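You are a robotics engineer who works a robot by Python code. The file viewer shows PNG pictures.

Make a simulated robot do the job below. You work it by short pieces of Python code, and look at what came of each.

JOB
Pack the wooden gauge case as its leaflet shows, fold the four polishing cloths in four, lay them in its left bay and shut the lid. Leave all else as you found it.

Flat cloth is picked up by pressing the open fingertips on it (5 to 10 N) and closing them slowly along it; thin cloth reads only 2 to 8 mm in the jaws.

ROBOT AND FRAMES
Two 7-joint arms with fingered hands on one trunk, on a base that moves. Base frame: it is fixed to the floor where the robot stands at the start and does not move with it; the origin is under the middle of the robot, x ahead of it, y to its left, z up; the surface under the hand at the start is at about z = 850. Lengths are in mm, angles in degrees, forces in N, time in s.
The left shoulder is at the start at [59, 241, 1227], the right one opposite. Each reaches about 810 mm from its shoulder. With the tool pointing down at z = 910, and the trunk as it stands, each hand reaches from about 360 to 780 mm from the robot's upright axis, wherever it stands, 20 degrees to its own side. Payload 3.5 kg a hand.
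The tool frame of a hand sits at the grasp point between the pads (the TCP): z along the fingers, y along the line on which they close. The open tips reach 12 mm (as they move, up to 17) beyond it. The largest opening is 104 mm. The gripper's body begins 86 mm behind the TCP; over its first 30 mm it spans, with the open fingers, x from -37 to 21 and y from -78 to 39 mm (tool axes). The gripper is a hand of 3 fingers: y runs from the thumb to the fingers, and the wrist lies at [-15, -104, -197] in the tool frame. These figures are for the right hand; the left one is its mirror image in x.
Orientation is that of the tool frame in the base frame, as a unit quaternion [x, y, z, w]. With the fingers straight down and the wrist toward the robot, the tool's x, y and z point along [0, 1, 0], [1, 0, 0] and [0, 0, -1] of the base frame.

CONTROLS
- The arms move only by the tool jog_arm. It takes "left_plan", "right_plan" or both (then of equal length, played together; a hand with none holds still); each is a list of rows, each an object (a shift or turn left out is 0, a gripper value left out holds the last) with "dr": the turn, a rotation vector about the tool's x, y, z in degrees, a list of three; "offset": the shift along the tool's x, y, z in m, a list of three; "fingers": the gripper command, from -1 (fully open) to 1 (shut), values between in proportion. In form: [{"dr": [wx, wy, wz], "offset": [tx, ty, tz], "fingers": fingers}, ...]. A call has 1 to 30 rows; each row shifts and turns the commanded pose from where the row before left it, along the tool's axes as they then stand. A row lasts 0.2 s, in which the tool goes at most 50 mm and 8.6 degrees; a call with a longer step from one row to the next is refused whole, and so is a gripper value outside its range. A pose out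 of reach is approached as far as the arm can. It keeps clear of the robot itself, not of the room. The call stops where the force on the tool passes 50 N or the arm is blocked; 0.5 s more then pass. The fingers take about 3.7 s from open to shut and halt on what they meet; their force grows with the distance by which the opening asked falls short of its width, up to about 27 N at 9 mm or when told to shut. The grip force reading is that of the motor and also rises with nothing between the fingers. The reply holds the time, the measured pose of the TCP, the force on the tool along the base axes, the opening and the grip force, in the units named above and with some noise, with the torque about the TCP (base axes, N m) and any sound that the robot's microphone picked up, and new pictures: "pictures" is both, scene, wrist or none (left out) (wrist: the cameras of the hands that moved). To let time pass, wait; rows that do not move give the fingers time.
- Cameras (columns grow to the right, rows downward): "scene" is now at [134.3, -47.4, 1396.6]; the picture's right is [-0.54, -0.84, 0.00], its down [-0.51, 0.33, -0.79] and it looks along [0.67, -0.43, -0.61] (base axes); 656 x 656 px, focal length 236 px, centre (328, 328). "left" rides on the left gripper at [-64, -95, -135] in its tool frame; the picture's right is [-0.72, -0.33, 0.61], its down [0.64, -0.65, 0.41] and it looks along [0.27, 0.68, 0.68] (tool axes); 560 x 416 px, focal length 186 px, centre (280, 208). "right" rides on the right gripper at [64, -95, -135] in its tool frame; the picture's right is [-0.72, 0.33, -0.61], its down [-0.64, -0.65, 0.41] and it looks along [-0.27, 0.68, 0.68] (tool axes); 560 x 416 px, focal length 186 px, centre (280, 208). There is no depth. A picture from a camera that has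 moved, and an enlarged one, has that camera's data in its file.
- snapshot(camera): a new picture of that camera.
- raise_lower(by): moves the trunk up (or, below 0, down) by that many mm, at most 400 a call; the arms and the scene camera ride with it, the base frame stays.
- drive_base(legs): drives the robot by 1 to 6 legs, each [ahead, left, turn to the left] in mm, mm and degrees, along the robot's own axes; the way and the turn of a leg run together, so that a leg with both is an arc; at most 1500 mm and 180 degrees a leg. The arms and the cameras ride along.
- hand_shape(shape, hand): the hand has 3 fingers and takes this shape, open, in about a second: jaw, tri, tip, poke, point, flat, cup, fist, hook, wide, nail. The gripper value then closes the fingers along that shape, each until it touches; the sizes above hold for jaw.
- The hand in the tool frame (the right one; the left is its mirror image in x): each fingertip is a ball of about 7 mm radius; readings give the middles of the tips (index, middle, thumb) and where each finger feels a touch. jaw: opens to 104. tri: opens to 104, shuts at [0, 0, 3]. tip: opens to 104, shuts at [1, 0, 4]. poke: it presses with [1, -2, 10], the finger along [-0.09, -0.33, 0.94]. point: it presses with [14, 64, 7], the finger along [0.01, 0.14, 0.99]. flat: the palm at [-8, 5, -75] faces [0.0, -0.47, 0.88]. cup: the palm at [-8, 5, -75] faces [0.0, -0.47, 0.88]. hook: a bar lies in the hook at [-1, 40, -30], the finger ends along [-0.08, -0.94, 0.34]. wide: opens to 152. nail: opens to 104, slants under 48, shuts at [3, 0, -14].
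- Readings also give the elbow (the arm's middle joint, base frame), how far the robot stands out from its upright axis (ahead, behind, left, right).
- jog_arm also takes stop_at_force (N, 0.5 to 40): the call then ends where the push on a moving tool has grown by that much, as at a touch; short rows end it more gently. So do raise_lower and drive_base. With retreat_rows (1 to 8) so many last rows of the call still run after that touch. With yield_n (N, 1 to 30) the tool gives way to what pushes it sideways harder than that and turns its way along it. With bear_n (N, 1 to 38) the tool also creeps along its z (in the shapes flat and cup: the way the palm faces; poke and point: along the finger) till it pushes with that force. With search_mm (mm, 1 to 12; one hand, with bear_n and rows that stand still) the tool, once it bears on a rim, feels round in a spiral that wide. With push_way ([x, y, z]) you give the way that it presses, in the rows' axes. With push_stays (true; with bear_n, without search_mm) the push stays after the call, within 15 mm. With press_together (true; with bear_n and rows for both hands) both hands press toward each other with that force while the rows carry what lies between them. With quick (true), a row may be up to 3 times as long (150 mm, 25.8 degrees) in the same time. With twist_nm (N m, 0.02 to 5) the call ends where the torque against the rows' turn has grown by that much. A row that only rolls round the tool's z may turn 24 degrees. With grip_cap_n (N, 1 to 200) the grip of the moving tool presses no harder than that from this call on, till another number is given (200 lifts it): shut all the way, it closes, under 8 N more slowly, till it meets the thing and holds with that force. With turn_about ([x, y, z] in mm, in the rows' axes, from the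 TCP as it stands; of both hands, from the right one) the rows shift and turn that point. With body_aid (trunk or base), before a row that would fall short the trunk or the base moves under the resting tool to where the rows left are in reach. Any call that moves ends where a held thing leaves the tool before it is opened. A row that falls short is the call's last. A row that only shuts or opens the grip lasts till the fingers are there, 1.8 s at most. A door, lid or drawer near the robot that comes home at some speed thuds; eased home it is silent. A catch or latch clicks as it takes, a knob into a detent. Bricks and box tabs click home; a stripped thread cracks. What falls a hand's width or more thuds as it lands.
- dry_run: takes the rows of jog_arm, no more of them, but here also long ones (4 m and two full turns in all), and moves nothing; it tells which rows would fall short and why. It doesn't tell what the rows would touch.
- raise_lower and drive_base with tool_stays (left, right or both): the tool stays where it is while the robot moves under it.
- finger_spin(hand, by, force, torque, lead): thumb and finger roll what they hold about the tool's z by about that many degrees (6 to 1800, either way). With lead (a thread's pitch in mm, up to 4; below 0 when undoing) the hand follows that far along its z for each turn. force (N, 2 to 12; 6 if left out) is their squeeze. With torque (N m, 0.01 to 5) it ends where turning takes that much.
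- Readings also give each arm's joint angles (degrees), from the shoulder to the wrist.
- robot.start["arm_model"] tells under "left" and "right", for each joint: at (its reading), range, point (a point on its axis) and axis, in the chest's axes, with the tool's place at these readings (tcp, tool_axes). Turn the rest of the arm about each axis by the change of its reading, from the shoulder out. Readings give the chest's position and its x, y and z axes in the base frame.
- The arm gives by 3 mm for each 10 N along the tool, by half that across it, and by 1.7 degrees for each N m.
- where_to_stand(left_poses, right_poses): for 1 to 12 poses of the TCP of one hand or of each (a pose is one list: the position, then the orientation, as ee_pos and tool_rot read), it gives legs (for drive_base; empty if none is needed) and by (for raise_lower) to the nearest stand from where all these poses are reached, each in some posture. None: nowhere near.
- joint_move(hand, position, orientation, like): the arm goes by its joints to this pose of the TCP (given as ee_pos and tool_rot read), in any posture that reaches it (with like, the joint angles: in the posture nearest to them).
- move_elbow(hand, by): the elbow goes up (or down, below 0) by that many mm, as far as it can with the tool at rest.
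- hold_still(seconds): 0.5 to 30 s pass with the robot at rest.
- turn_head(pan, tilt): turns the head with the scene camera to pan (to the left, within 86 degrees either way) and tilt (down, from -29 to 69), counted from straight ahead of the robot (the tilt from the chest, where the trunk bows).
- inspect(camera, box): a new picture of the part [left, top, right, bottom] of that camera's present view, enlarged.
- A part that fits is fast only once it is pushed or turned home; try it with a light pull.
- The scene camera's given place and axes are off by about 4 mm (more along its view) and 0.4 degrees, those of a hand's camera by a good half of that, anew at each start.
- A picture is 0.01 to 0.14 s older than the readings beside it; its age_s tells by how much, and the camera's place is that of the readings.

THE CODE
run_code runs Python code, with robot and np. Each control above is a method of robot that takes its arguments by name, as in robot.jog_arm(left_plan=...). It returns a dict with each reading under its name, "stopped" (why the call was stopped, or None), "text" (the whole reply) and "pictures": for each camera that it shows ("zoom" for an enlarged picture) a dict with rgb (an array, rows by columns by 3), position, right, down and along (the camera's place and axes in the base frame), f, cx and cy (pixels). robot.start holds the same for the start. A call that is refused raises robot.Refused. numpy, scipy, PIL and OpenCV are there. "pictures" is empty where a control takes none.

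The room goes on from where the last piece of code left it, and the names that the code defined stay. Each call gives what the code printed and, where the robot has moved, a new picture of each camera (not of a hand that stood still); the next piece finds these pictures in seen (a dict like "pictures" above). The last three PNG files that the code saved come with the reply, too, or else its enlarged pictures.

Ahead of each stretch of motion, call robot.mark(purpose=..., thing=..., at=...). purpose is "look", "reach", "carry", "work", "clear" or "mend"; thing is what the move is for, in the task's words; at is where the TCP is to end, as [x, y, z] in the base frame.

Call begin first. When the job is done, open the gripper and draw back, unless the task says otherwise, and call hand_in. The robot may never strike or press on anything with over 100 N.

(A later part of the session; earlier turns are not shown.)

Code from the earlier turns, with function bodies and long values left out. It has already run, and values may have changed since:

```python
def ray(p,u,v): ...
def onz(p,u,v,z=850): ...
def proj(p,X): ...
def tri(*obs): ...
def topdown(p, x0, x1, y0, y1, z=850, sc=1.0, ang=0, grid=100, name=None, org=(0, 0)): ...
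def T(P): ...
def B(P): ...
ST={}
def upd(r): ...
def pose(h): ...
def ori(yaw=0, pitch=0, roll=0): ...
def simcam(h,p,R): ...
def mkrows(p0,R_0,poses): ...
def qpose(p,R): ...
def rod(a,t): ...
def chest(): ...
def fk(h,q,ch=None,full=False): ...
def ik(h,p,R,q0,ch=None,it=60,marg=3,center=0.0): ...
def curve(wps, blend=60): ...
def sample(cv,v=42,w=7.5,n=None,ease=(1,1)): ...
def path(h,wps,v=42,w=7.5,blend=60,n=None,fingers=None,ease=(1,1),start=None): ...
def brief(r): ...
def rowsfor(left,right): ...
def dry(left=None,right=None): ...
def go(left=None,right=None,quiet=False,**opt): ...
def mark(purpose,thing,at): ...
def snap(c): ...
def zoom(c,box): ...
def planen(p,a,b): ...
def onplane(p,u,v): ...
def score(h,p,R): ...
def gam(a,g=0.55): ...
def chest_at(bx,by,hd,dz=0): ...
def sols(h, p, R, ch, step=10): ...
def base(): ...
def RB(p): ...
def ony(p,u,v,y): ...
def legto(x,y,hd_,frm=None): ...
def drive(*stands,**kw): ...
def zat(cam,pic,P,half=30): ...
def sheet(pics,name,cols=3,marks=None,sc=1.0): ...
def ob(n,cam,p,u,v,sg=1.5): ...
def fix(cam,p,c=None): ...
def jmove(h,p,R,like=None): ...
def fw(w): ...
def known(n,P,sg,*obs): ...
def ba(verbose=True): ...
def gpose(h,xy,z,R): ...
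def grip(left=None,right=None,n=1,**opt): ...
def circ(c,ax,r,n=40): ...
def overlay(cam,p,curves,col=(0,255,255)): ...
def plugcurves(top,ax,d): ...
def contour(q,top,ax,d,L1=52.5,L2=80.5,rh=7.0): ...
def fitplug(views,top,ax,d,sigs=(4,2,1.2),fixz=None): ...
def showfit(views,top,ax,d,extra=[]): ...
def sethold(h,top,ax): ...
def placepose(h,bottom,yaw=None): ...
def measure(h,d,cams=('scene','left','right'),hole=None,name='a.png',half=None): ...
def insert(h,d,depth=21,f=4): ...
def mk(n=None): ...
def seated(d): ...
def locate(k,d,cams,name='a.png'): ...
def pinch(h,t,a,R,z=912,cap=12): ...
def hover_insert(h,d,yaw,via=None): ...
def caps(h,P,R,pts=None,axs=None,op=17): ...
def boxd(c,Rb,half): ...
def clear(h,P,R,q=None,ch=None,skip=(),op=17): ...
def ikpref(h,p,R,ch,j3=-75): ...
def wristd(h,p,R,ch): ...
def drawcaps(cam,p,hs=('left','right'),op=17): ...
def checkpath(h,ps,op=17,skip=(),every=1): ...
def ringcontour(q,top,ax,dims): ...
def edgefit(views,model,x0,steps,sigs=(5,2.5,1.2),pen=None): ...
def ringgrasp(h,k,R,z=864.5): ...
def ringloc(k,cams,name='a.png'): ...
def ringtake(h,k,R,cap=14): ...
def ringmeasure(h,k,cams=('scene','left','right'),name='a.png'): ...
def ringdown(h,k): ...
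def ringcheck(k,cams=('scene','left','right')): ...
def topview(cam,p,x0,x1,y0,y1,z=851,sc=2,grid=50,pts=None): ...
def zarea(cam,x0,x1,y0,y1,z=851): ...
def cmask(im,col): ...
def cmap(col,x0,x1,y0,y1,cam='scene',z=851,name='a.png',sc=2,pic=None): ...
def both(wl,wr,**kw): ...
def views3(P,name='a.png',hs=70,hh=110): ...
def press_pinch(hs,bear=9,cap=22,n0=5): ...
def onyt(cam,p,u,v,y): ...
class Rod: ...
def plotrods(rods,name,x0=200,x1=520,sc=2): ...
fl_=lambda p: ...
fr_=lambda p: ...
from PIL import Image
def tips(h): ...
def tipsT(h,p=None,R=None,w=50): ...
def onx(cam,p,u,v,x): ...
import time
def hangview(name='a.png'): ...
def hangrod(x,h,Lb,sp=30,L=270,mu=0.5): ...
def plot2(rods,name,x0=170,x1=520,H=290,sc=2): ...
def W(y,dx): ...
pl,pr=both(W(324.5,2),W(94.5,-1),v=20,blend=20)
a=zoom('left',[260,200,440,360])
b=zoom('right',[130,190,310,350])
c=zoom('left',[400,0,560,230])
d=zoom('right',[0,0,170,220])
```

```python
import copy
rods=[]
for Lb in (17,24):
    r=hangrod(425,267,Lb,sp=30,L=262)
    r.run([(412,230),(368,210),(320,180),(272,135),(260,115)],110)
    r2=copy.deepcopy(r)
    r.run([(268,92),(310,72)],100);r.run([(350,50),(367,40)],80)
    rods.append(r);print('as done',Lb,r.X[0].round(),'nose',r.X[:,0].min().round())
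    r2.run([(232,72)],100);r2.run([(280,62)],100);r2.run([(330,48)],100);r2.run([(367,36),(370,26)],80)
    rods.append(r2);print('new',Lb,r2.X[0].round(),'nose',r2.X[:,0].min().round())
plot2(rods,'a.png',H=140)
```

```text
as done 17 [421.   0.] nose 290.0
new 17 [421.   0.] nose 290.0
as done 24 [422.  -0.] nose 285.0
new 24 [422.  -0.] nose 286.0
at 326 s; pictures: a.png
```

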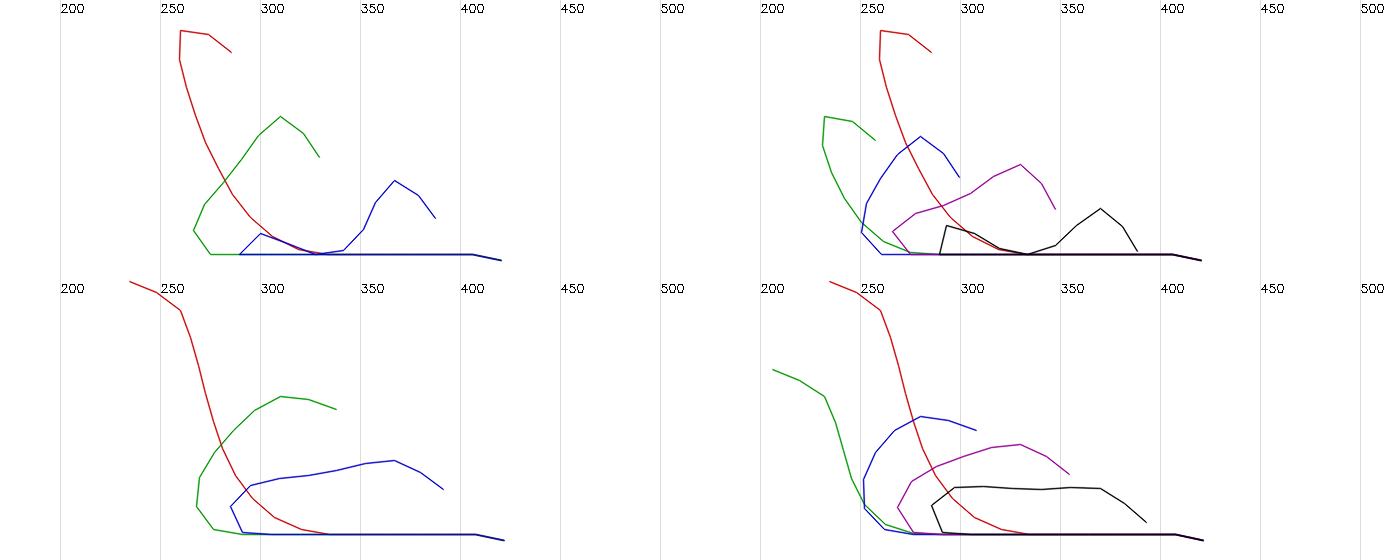

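```python
mark('work','yellow polishing cloth',(362,209,875))
pl,pr=both([((364,325,875),ori(0,33))],[((361,95.4,875),ori(0,33))],v=10)
go(pl,pr,quiet=True)
grip(left=fw(16),right=fw(16))
mark('reach','yellow polishing cloth',(322,209,905))
pl,pr=both([((358,325,905),ori(0,25)),((325,325,915),ori(0,0))],[((355,95,905),ori(0,25)),((325,95,915),ori(0,0))],v=22,blend=15,fl=fw(50),fr=fw(50))
if dry(pl,pr):
    go(pl,pr)
    ims=[topview(h,snap(h),240,450,40,380,853,2,50) for h in('left','right')]
    Image.fromarray(np.hstack(ims)).save('b.png')
    sheet([zoom('left',[230,170,400,330]),zoom('right',[160,170,330,330]),zoom('left',[400,0,560,200]),zoom('right',[0,0,160,200])],'a.png',2)
    C,P,p=cmap('yellow',190,470,30,400,name='c.png')
```

```text
t=328.2 stopped=None
L p=[363.6 324.7 875.3] ori=[-0.2 33.1  0.1] F=[-1.2  1.7  0.3] w=17.5 gf=0.0 jaw q=[79, 27, -119, 106, -11, -81, 117]
R p=[360.6  94.4 875.5] ori=[-0.2 33.2  0. ] F=[ 1.2 -0.4  0.3] w=17.5 gf=0.1 jaw q=[64, 36, -101, 109, -19, -76, 104]
left_mean force: [-0.63, 1.49, 0.39]
right_mean force: [1.02, -0.09, 0.52]
left joints allow a turn about the tool's z of: [340.0, -100.0]
right joints allow a turn about the tool's z of: [130.0, -340.0]
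7 rows: every row is in reach
t=330.0 stopped=None
L p=[325.4 325.2 915.2] ori=[-0.1 -0.3 -0.2] F=[0.9 0.4 0.2] w=49.0 gf=0.0 jaw q=[93, 31, -108, 110, 41, -70, 94]
R p=[324.9  95.6 914.5] ori=[ 0.3 -0.2  0.4] F=[ 1.  -0.3  0.2] w=48.6 gf=0.0 jaw q=[78, 39, -91, 113, 36, -76, 82]
left joints allow a turn about the tool's z of: [50.0, -120.0]
right joints allow a turn about the tool's z of: [110.0, -210.0]
yellow area 8538 {'FL': [387.0, 335.0], 'FR': [371.0, 80.0], 'NL': [347.0, 333.0], 'NR': [337.0, 89.0]}
at 330 s; pictures: scene, right, left, b.png, a.png, c.png
```

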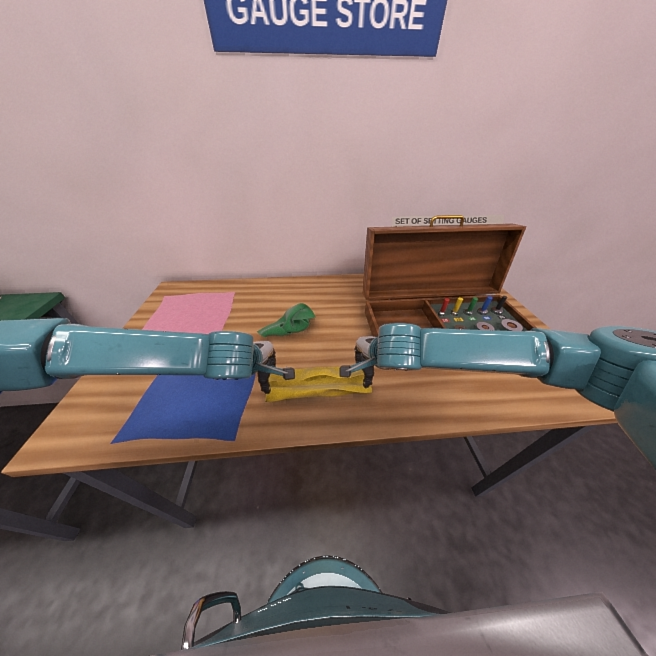

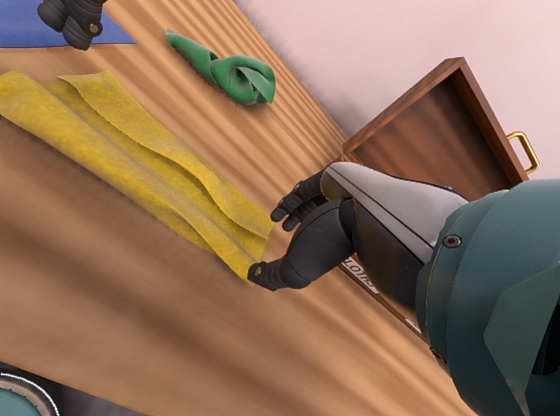

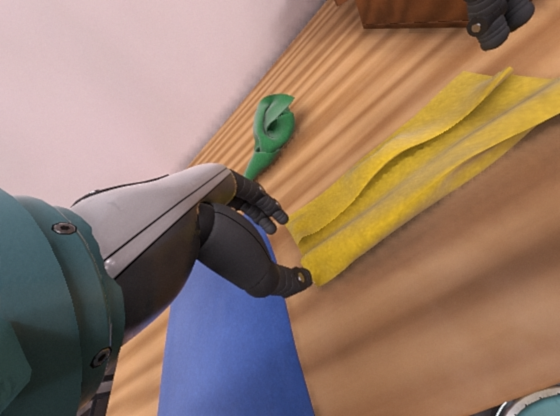

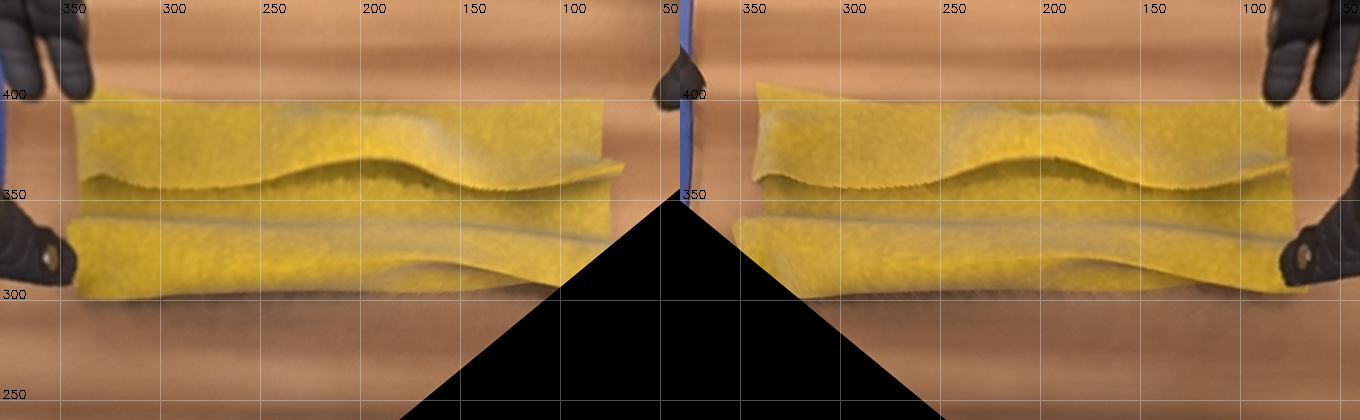

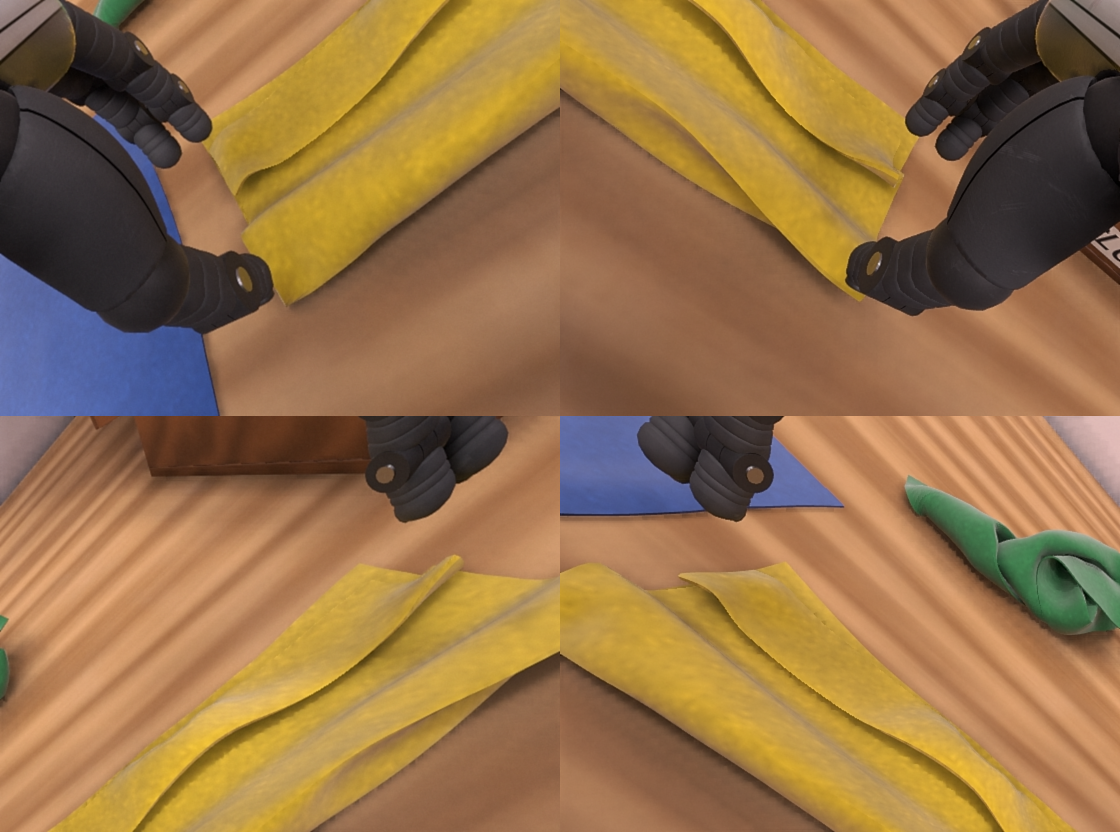

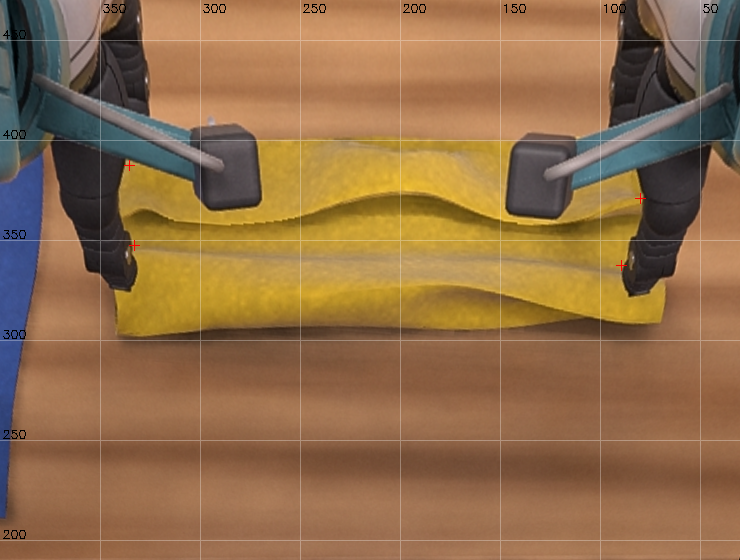

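```python
mark('reach','yellow polishing cloth',(304,209,865))
pl,pr=both([((320,324,890),ori(0,0)),((320,324,864.8),ori(0,0))],[((321,95,890),ori(0,0)),((321,95,864.8),ori(0,0))],v=14,blend=10,fl=fw(44),fr=fw(44))
go(pl,pr)
sheet([zoom('left',[230,180,370,300]),zoom('right',[190,180,330,300]),zoom('left',[420,0,560,130]),zoom('right',[0,0,140,130])],'a.png',2)
```

```text
t=331.4 stopped=None
L p=[320.1 324.  865.2] ori=[0.  0.1 0.1] F=[0.4 0.6 0.1] w=44.5 gf=0.0 jaw q=[87, 29, -112, 107, 34, -68, 98]
R p=[321.6  94.2 865.5] ori=[ 0.3  0.  -0.2] F=[0.3 0.  0.7] w=44.5 gf=0.0 jaw q=[73, 37, -94, 109, 29, -73, 84]
left joints allow a turn about the tool's z of: [50.0, -130.0]
right joints allow a turn about the tool's z of: [120.0, -50.0]
at 332 s; pictures: scene, right, left, a.png
```

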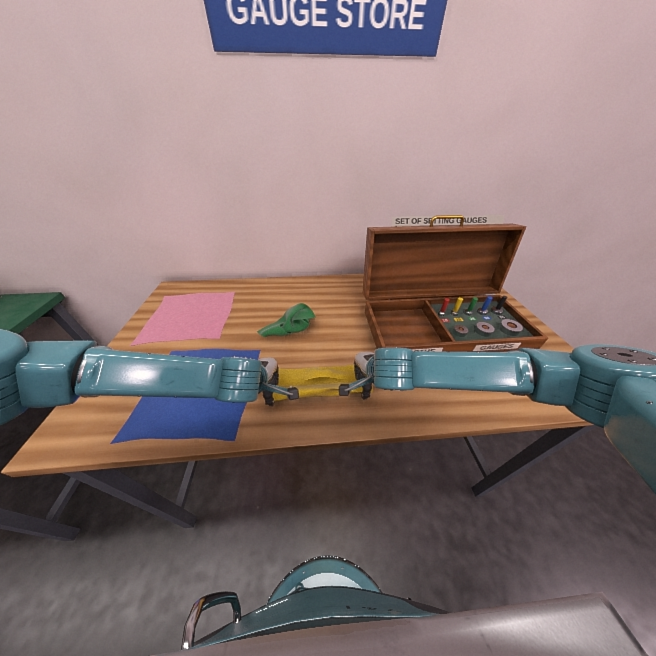

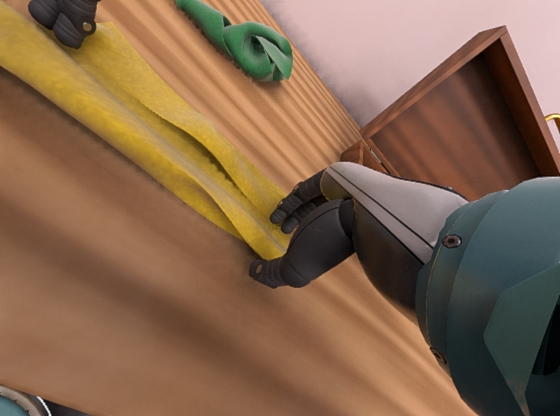

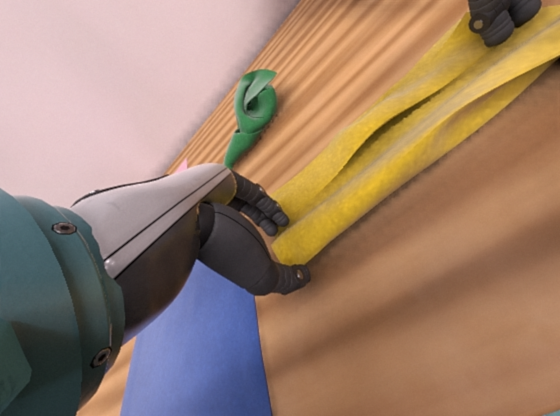

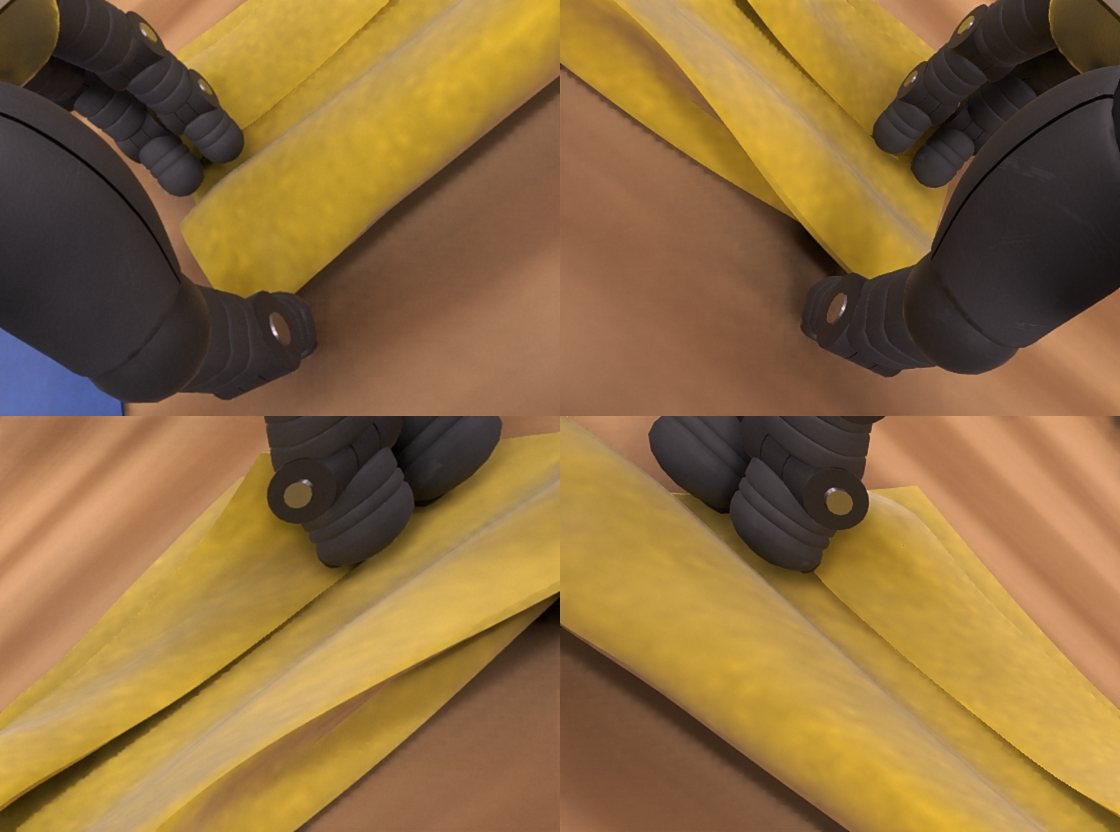

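```python
rows=[{'offset':[0,-0.002,0],'fingers':1}]+[{'offset':[0,-0.002,0]} for _ in range(7)]+[{'offset':[0,0,0]} for _ in range(4)]
r=upd(robot.jog_arm(left_plan=rows,right_plan=rows,grip_cap_n=20));brief(r)
sheet([zoom('left',[230,180,370,300]),zoom('right',[190,180,330,300]),zoom('left',[420,0,560,130]),zoom('right',[0,0,140,130])],'a.png',2)
```

```text
t=334.4 stopped=None
L p=[304.  324.2 865.1] ori=[0.  0.1 0.1] F=[1.6 0.6 0.2] w=0.0 gf=19.7 jaw q=[87, 30, -112, 110, 33, -70, 99]
R p=[305.2  94.3 865.6] ori=[ 0.3  0.  -0.2] F=[ 1.5 -0.8  0.4] w=0.0 gf=20.2 jaw q=[72, 38, -94, 113, 27, -75, 86]
left_mean force: [1.53, 0.47, 0.23]
right_mean force: [0.68, -0.49, 1.17]
left joints allow a turn about the tool's z of: [60.0, -110.0]
right joints allow a turn about the tool's z of: [110.0, -50.0]
at 335 s; pictures: scene, right, left, a.png
```

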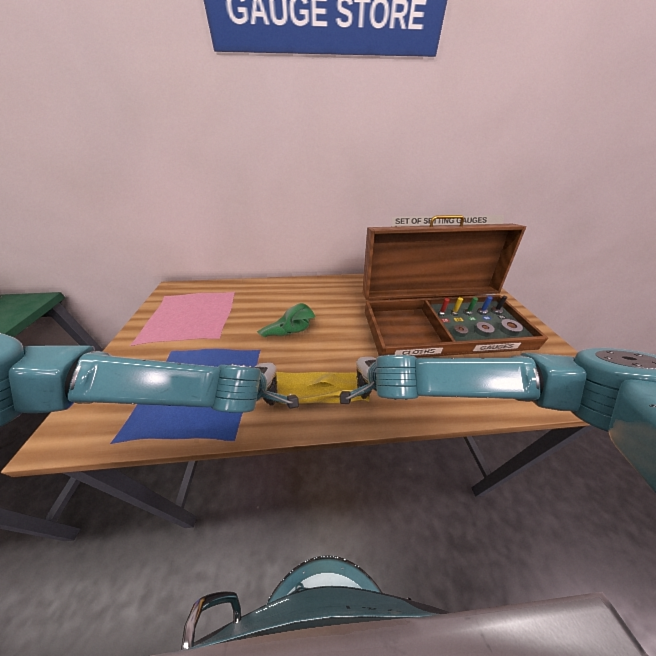

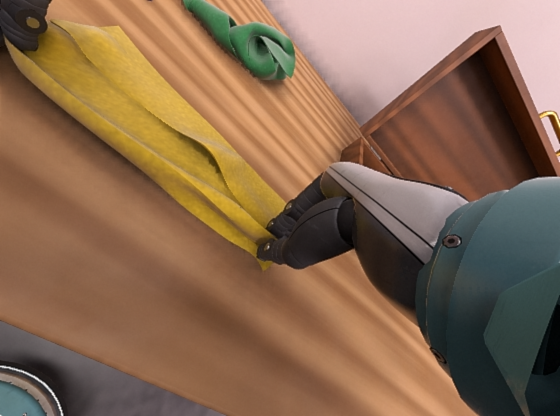

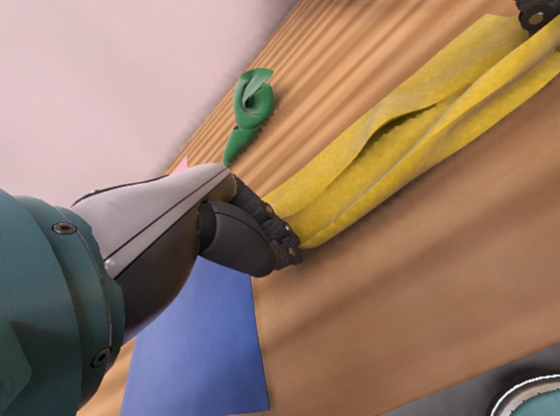

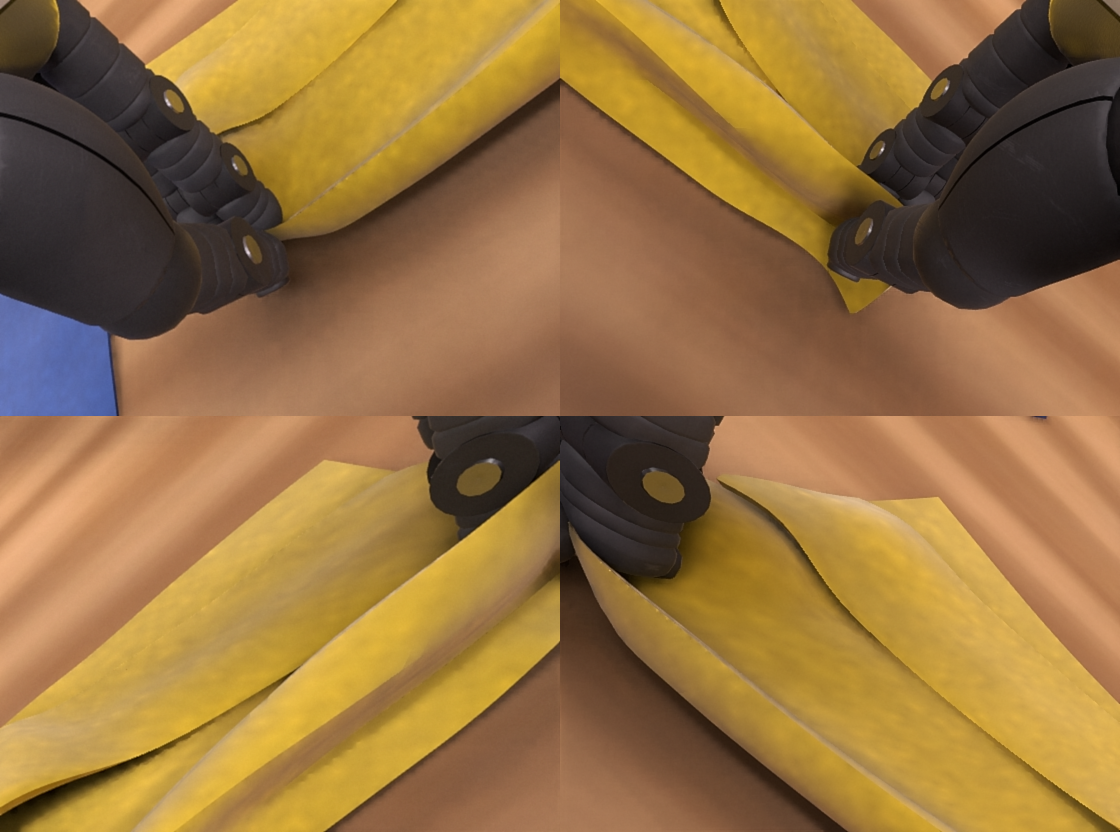

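```python
mark('work','yellow polishing cloth',(265,209,1012))
pl,pr=both([((303,324.5,900),ori(0,0)),((290,324.5,985),None),((265,324.5,1012),ori(0,0))],[((303,94,900),ori(0,0)),((290,94,985),None),((265,94,1012),ori(0,0))],v=22,blend=25)
if dry(pl,pr):
    go(pl,pr);time.sleep(2)
    a=hangview('a.png')
```

```text
9 rows: every row is in reach
t=337.1 stopped=None
L p=[ 264.8  324.6 1011.4] ori=[0.  0.1 0.1] F=[ 0.3  0.4 -0.5] w=0.0 gf=20.0 jaw q=[104, 35, -102, 128, 53, -84, 98]
R p=[ 264.6   93.7 1011.7] ori=[-0.2 -0.1 -0.1] F=[ 0.9 -0.2 -0.6] w=0.0 gf=20.3 jaw q=[86, 42, -84, 131, 47, -93, 86]
left joints allow a turn about the tool's z of: [240.0, -90.0]
right joints allow a turn about the tool's z of: [90.0, -240.0]
at 339 s; pictures: scene, right, left, a.png
```

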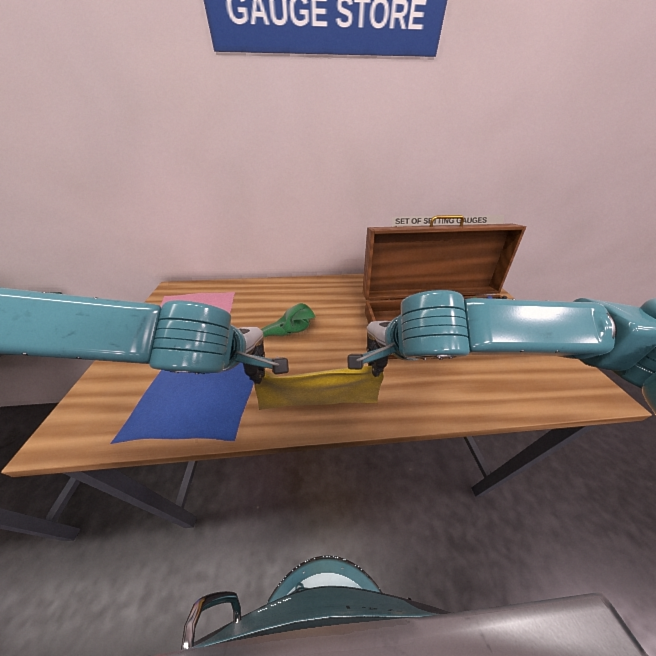

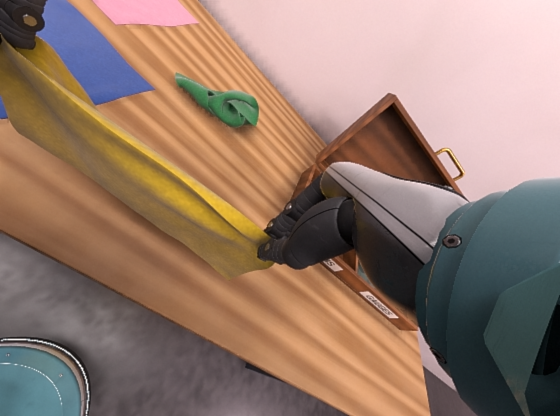

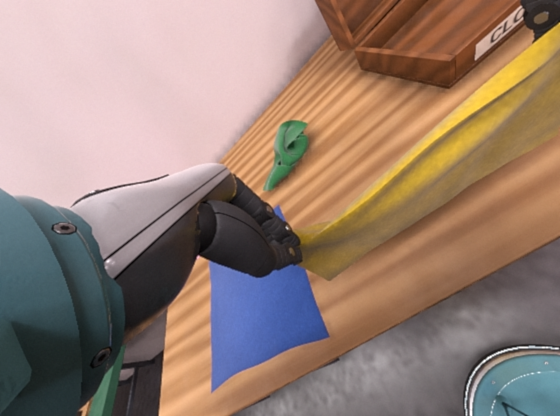

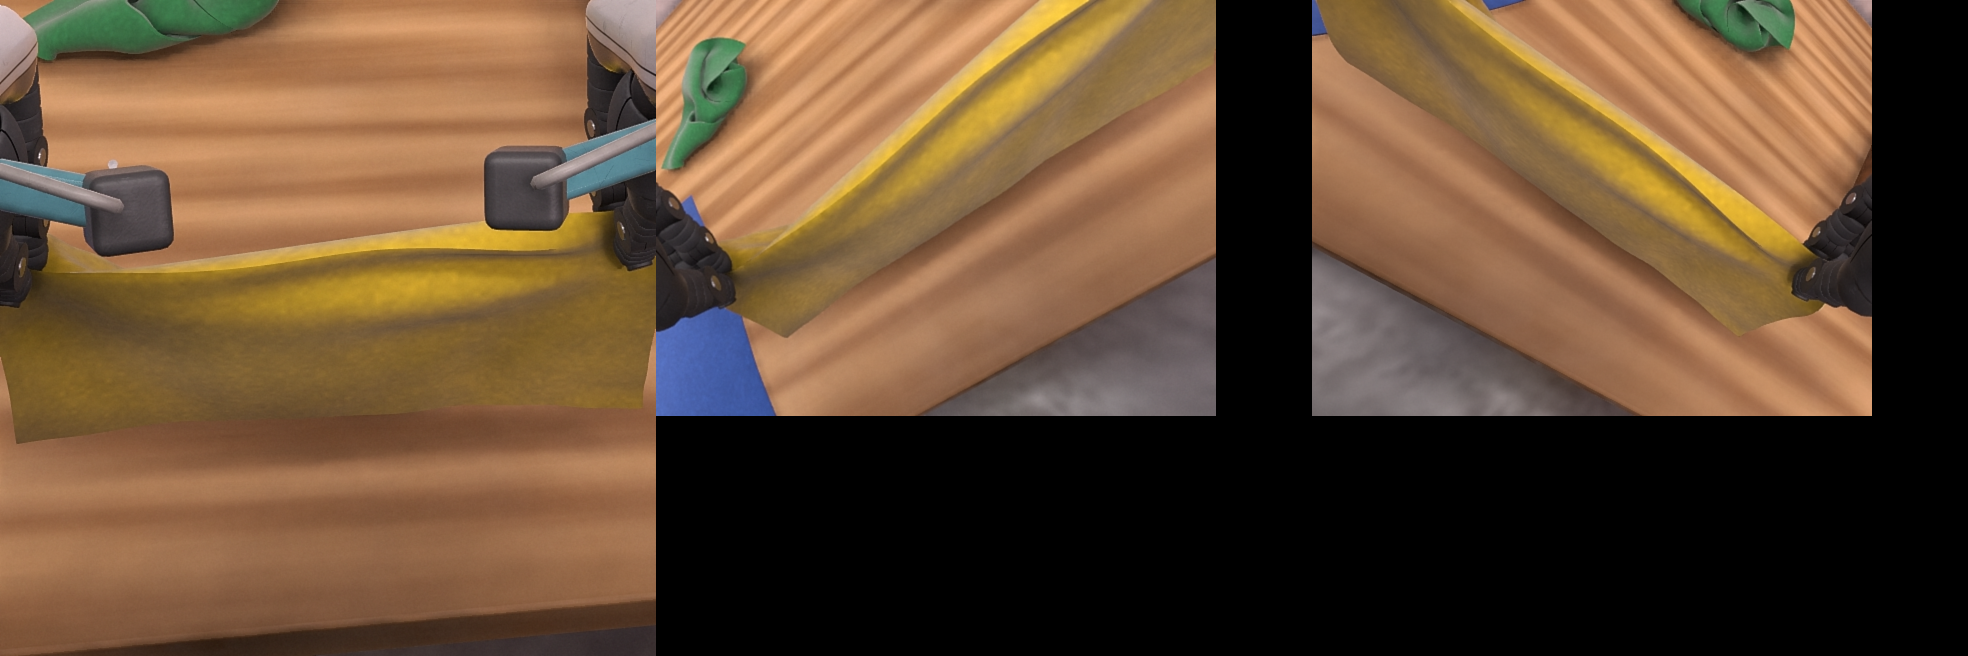

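```python
X1,e=tri((fix('scene',a[0]),17,443),(fix('left',a[1]),786-656,337));X1=T(X1);print('NL',X1,e,np.linalg.norm(X1-pose('left')[0]))
X2,e=tri((fix('scene',a[0]),642,409),(fix('right',a[2]),1741-1312,336));X2=T(X2);print('NR',X2,e,np.linalg.norm(X2-pose('right')[0]))
print(ST['left_fingertips'],ST['right_fingertips'])
s=fix('scene',snap('scene'))
sheet([zat('scene',s,(265,335,960),25),zat('scene',s,(265,85,960),25),zoom('right',[0,0,180,170]),zoom('left',[400,0,560,190])],'a.png',2)
```

```text
NL [261.1 344.9 888. ] [0.4, 0.4] 125.10981118208979
NR [255.2  73.  889.8] [1.2, 1.2] 124.00362476978488
[[-6.3, 0.8, 3.5], [8.1, 0.2, 4.2], [-1.1, -11.1, 2.2]] [[6.8, 0.5, 2.5], [-6.9, 0.4, 4.5], [0.1, -11.1, 4.5]]
at 339 s; pictures: a.png
```

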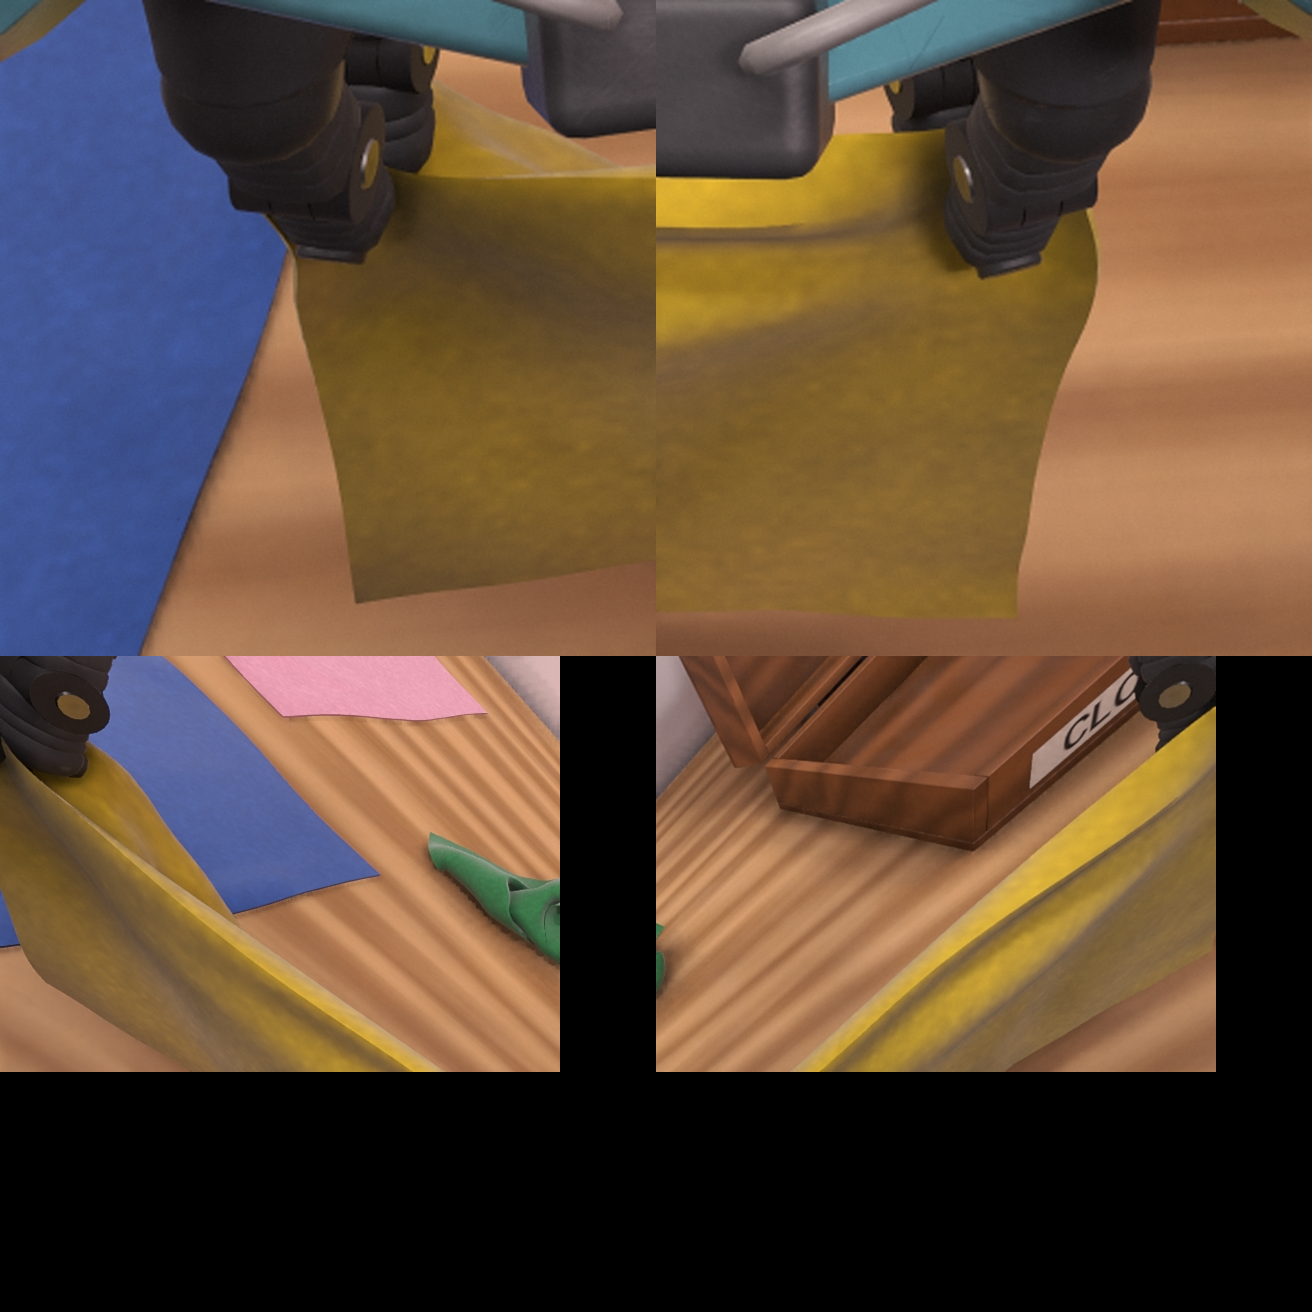

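```python
mark('work','yellow polishing cloth',(445,209,870))
def W(y): return [((292,y,992),None),((340,y,970),None),((372,y,945),ori(0,-3))]
pl,pr=both(W(324.6),W(93.7),v=20,blend=20)
go(pl,pr)
c=(pose('left')[0]+pose('right')[0])/2
sheet([zat('scene',fix('scene',snap('scene')),c-[20,0,60],70),snap('left'),snap('right')],'a.png',3)
```

```text
t=341.6 stopped=None
L p=[372.  324.  944.8] ori=[ 0.1 -3.  -0.3] F=[0.4 0.5 0.3] w=0.0 gf=20.0 jaw q=[96, 28, -104, 98, 52, -67, 82]
R p=[372.7  94.  944.8] ori=[-0.1 -2.5 -0.1] F=[ 0.4 -0.4  0.4] w=0.0 gf=20.3 jaw q=[82, 35, -87, 101, 45, -75, 72]
left joints allow a turn about the tool's z of: [120.0, -110.0]
right joints allow a turn about the tool's z of: [110.0, -120.0]
at 342 s; pictures: scene, right, left, a.png
```

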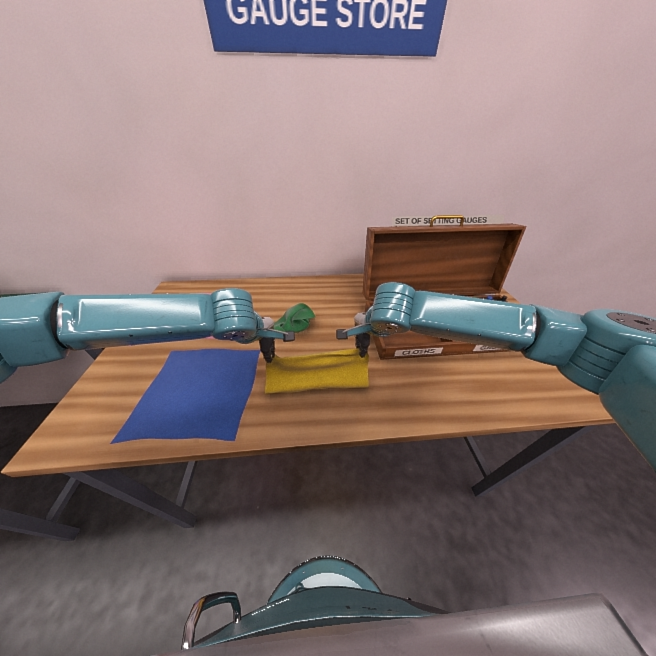

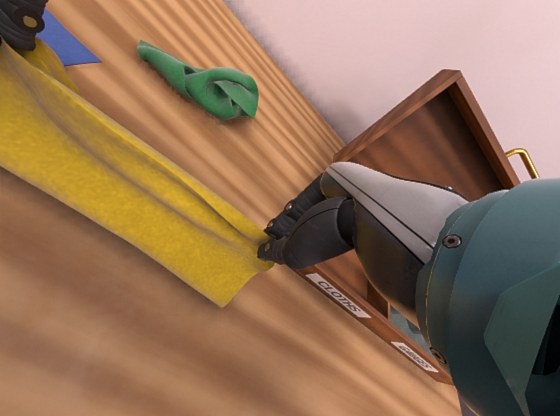

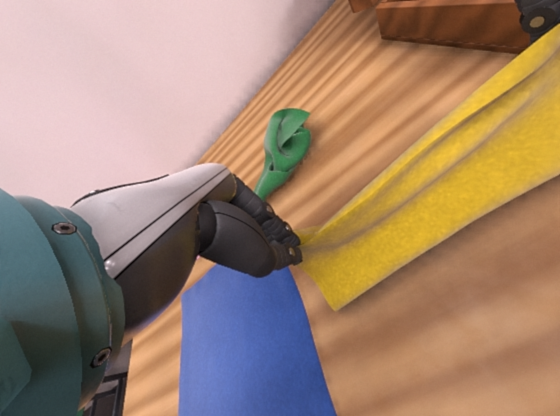

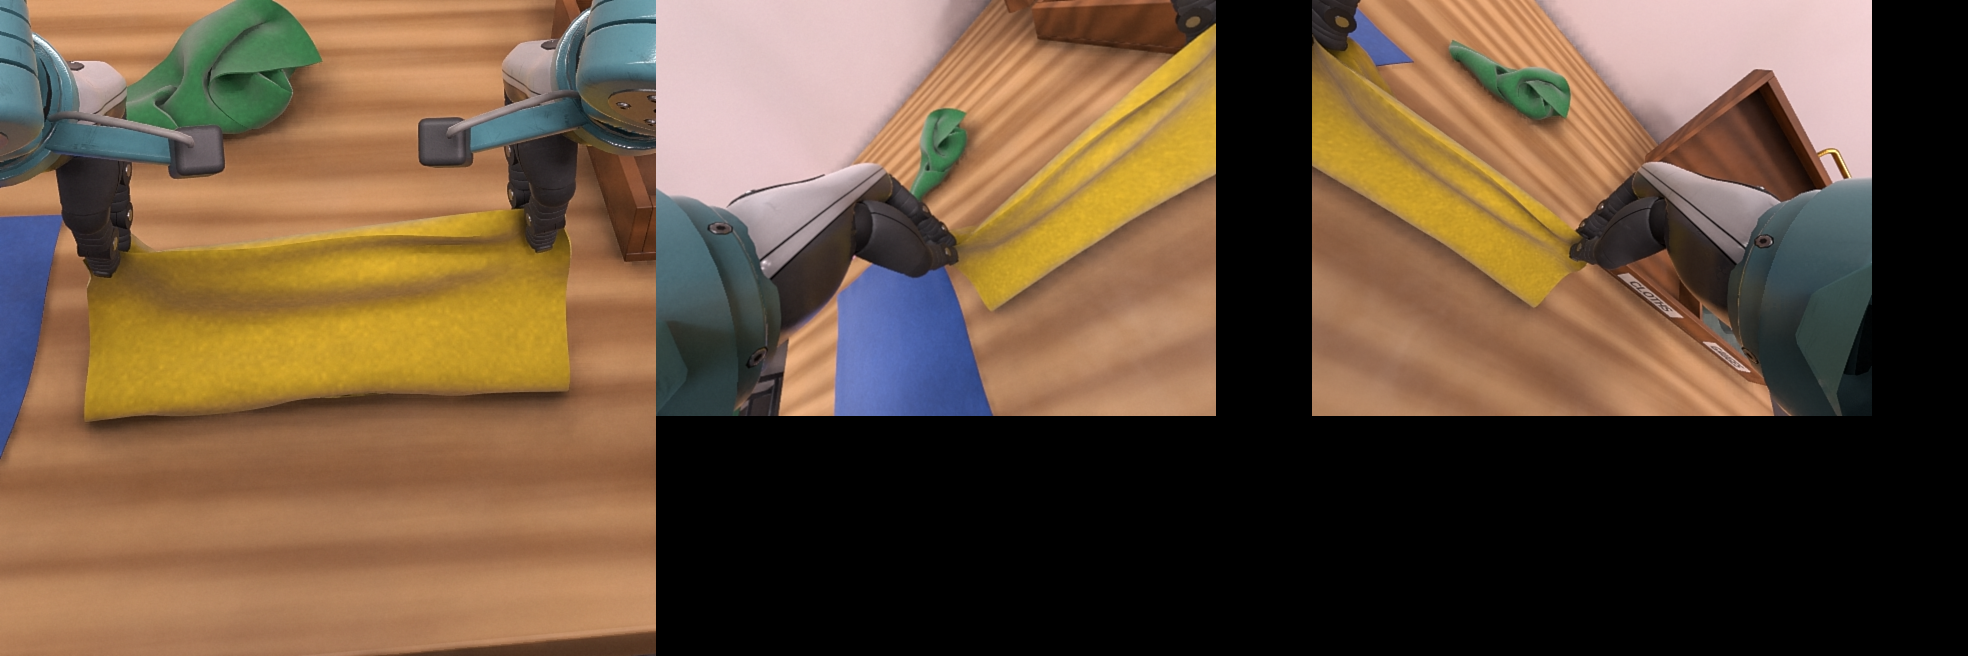

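```python
s=fix('scene',snap('scene'))
a=zat('scene',s,(335,320,865),20);b=zat('scene',s,(335,100,865),20)
c=zoom('left',[290,250,390,325]);d=zoom('right',[170,250,270,325]);
sheet([a,b,c,d],'a.png',2)
e=zoom('right',[0,90,130,230]);f=zoom('left',[440,100,560,230]);sheet([e,f],'b.png',2)
```

```text
at 342 s; pictures: a.png, b.png
```

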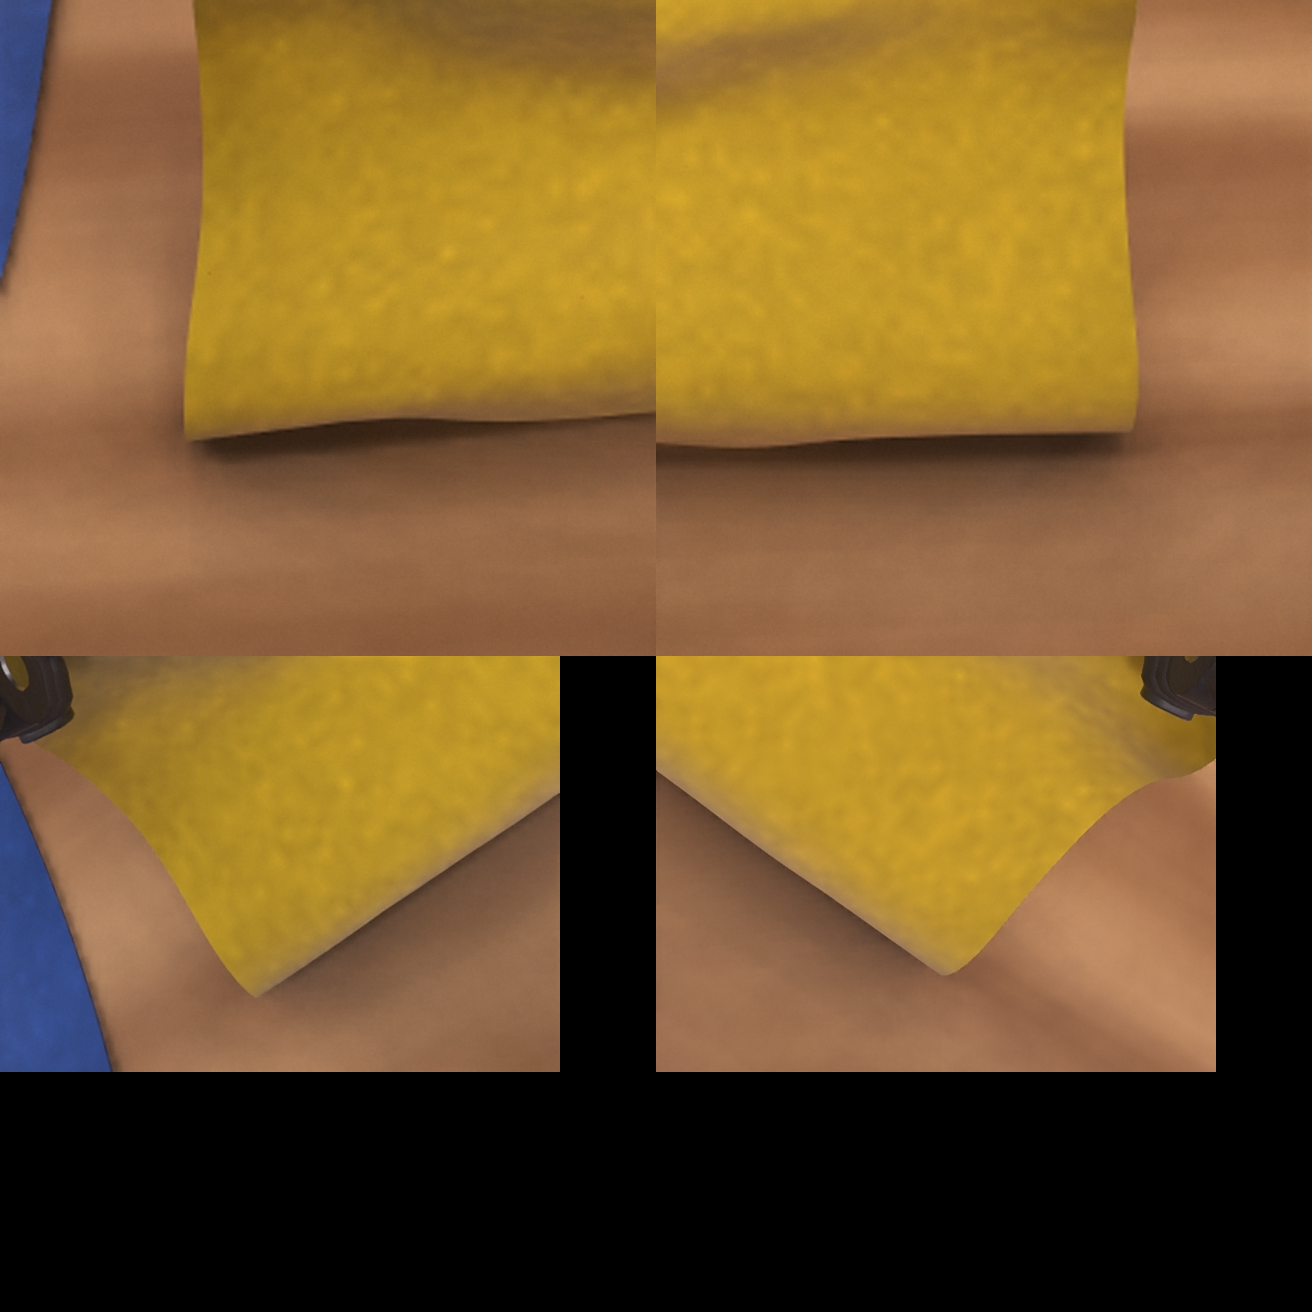

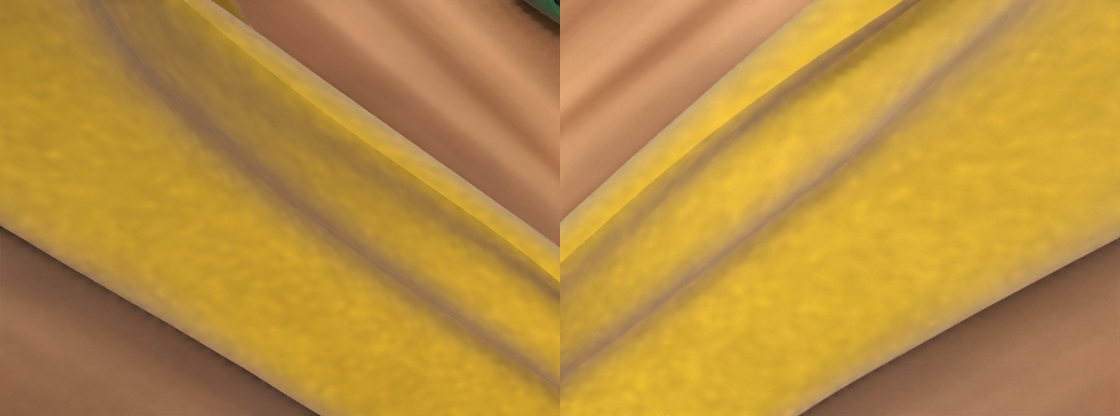

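```python
mark('mend','yellow polishing cloth',(498,209,1003))
def W(y): return [((410,y,990),ori(0,0)),((450,y,1004),None),((498,y,1004),ori(0,0))]
pl,pr=both(W(324.4),W(93.8),v=26,blend=25)
go(pl,pr);time.sleep(2)
s=fix('scene',snap('scene'))
ps=zat('scene',s,(498,330,935),28);ps2=zat('scene',s,(498,85,935),28)
pl_=zoom('left',[270,225,400,321]);pr_=zoom('right',[160,215,290,311])
sheet([ps,ps2,pl_,pr_],'a.png',2)
```

```text
t=343.8 stopped=None
L p=[ 498.2  324.6 1004. ] ori=[ 0.  -0.   0.2] F=[ 0.6  0.3 -0.4] w=0.0 gf=20.3 jaw q=[98, 15, -100, 62, 66, -59, 56]
R p=[ 498.3   94.2 1003.1] ori=[ 0.  -0.4  0.2] F=[ 0.  -0.1 -0.3] w=0.0 gf=19.7 jaw q=[89, 21, -82, 65, 55, -66, 50]
left joints allow a turn about the tool's z of: [60.0, -50.0]
right joints allow a turn about the tool's z of: [50.0, -60.0]
at 345 s; pictures: scene, right, left, a.png
```

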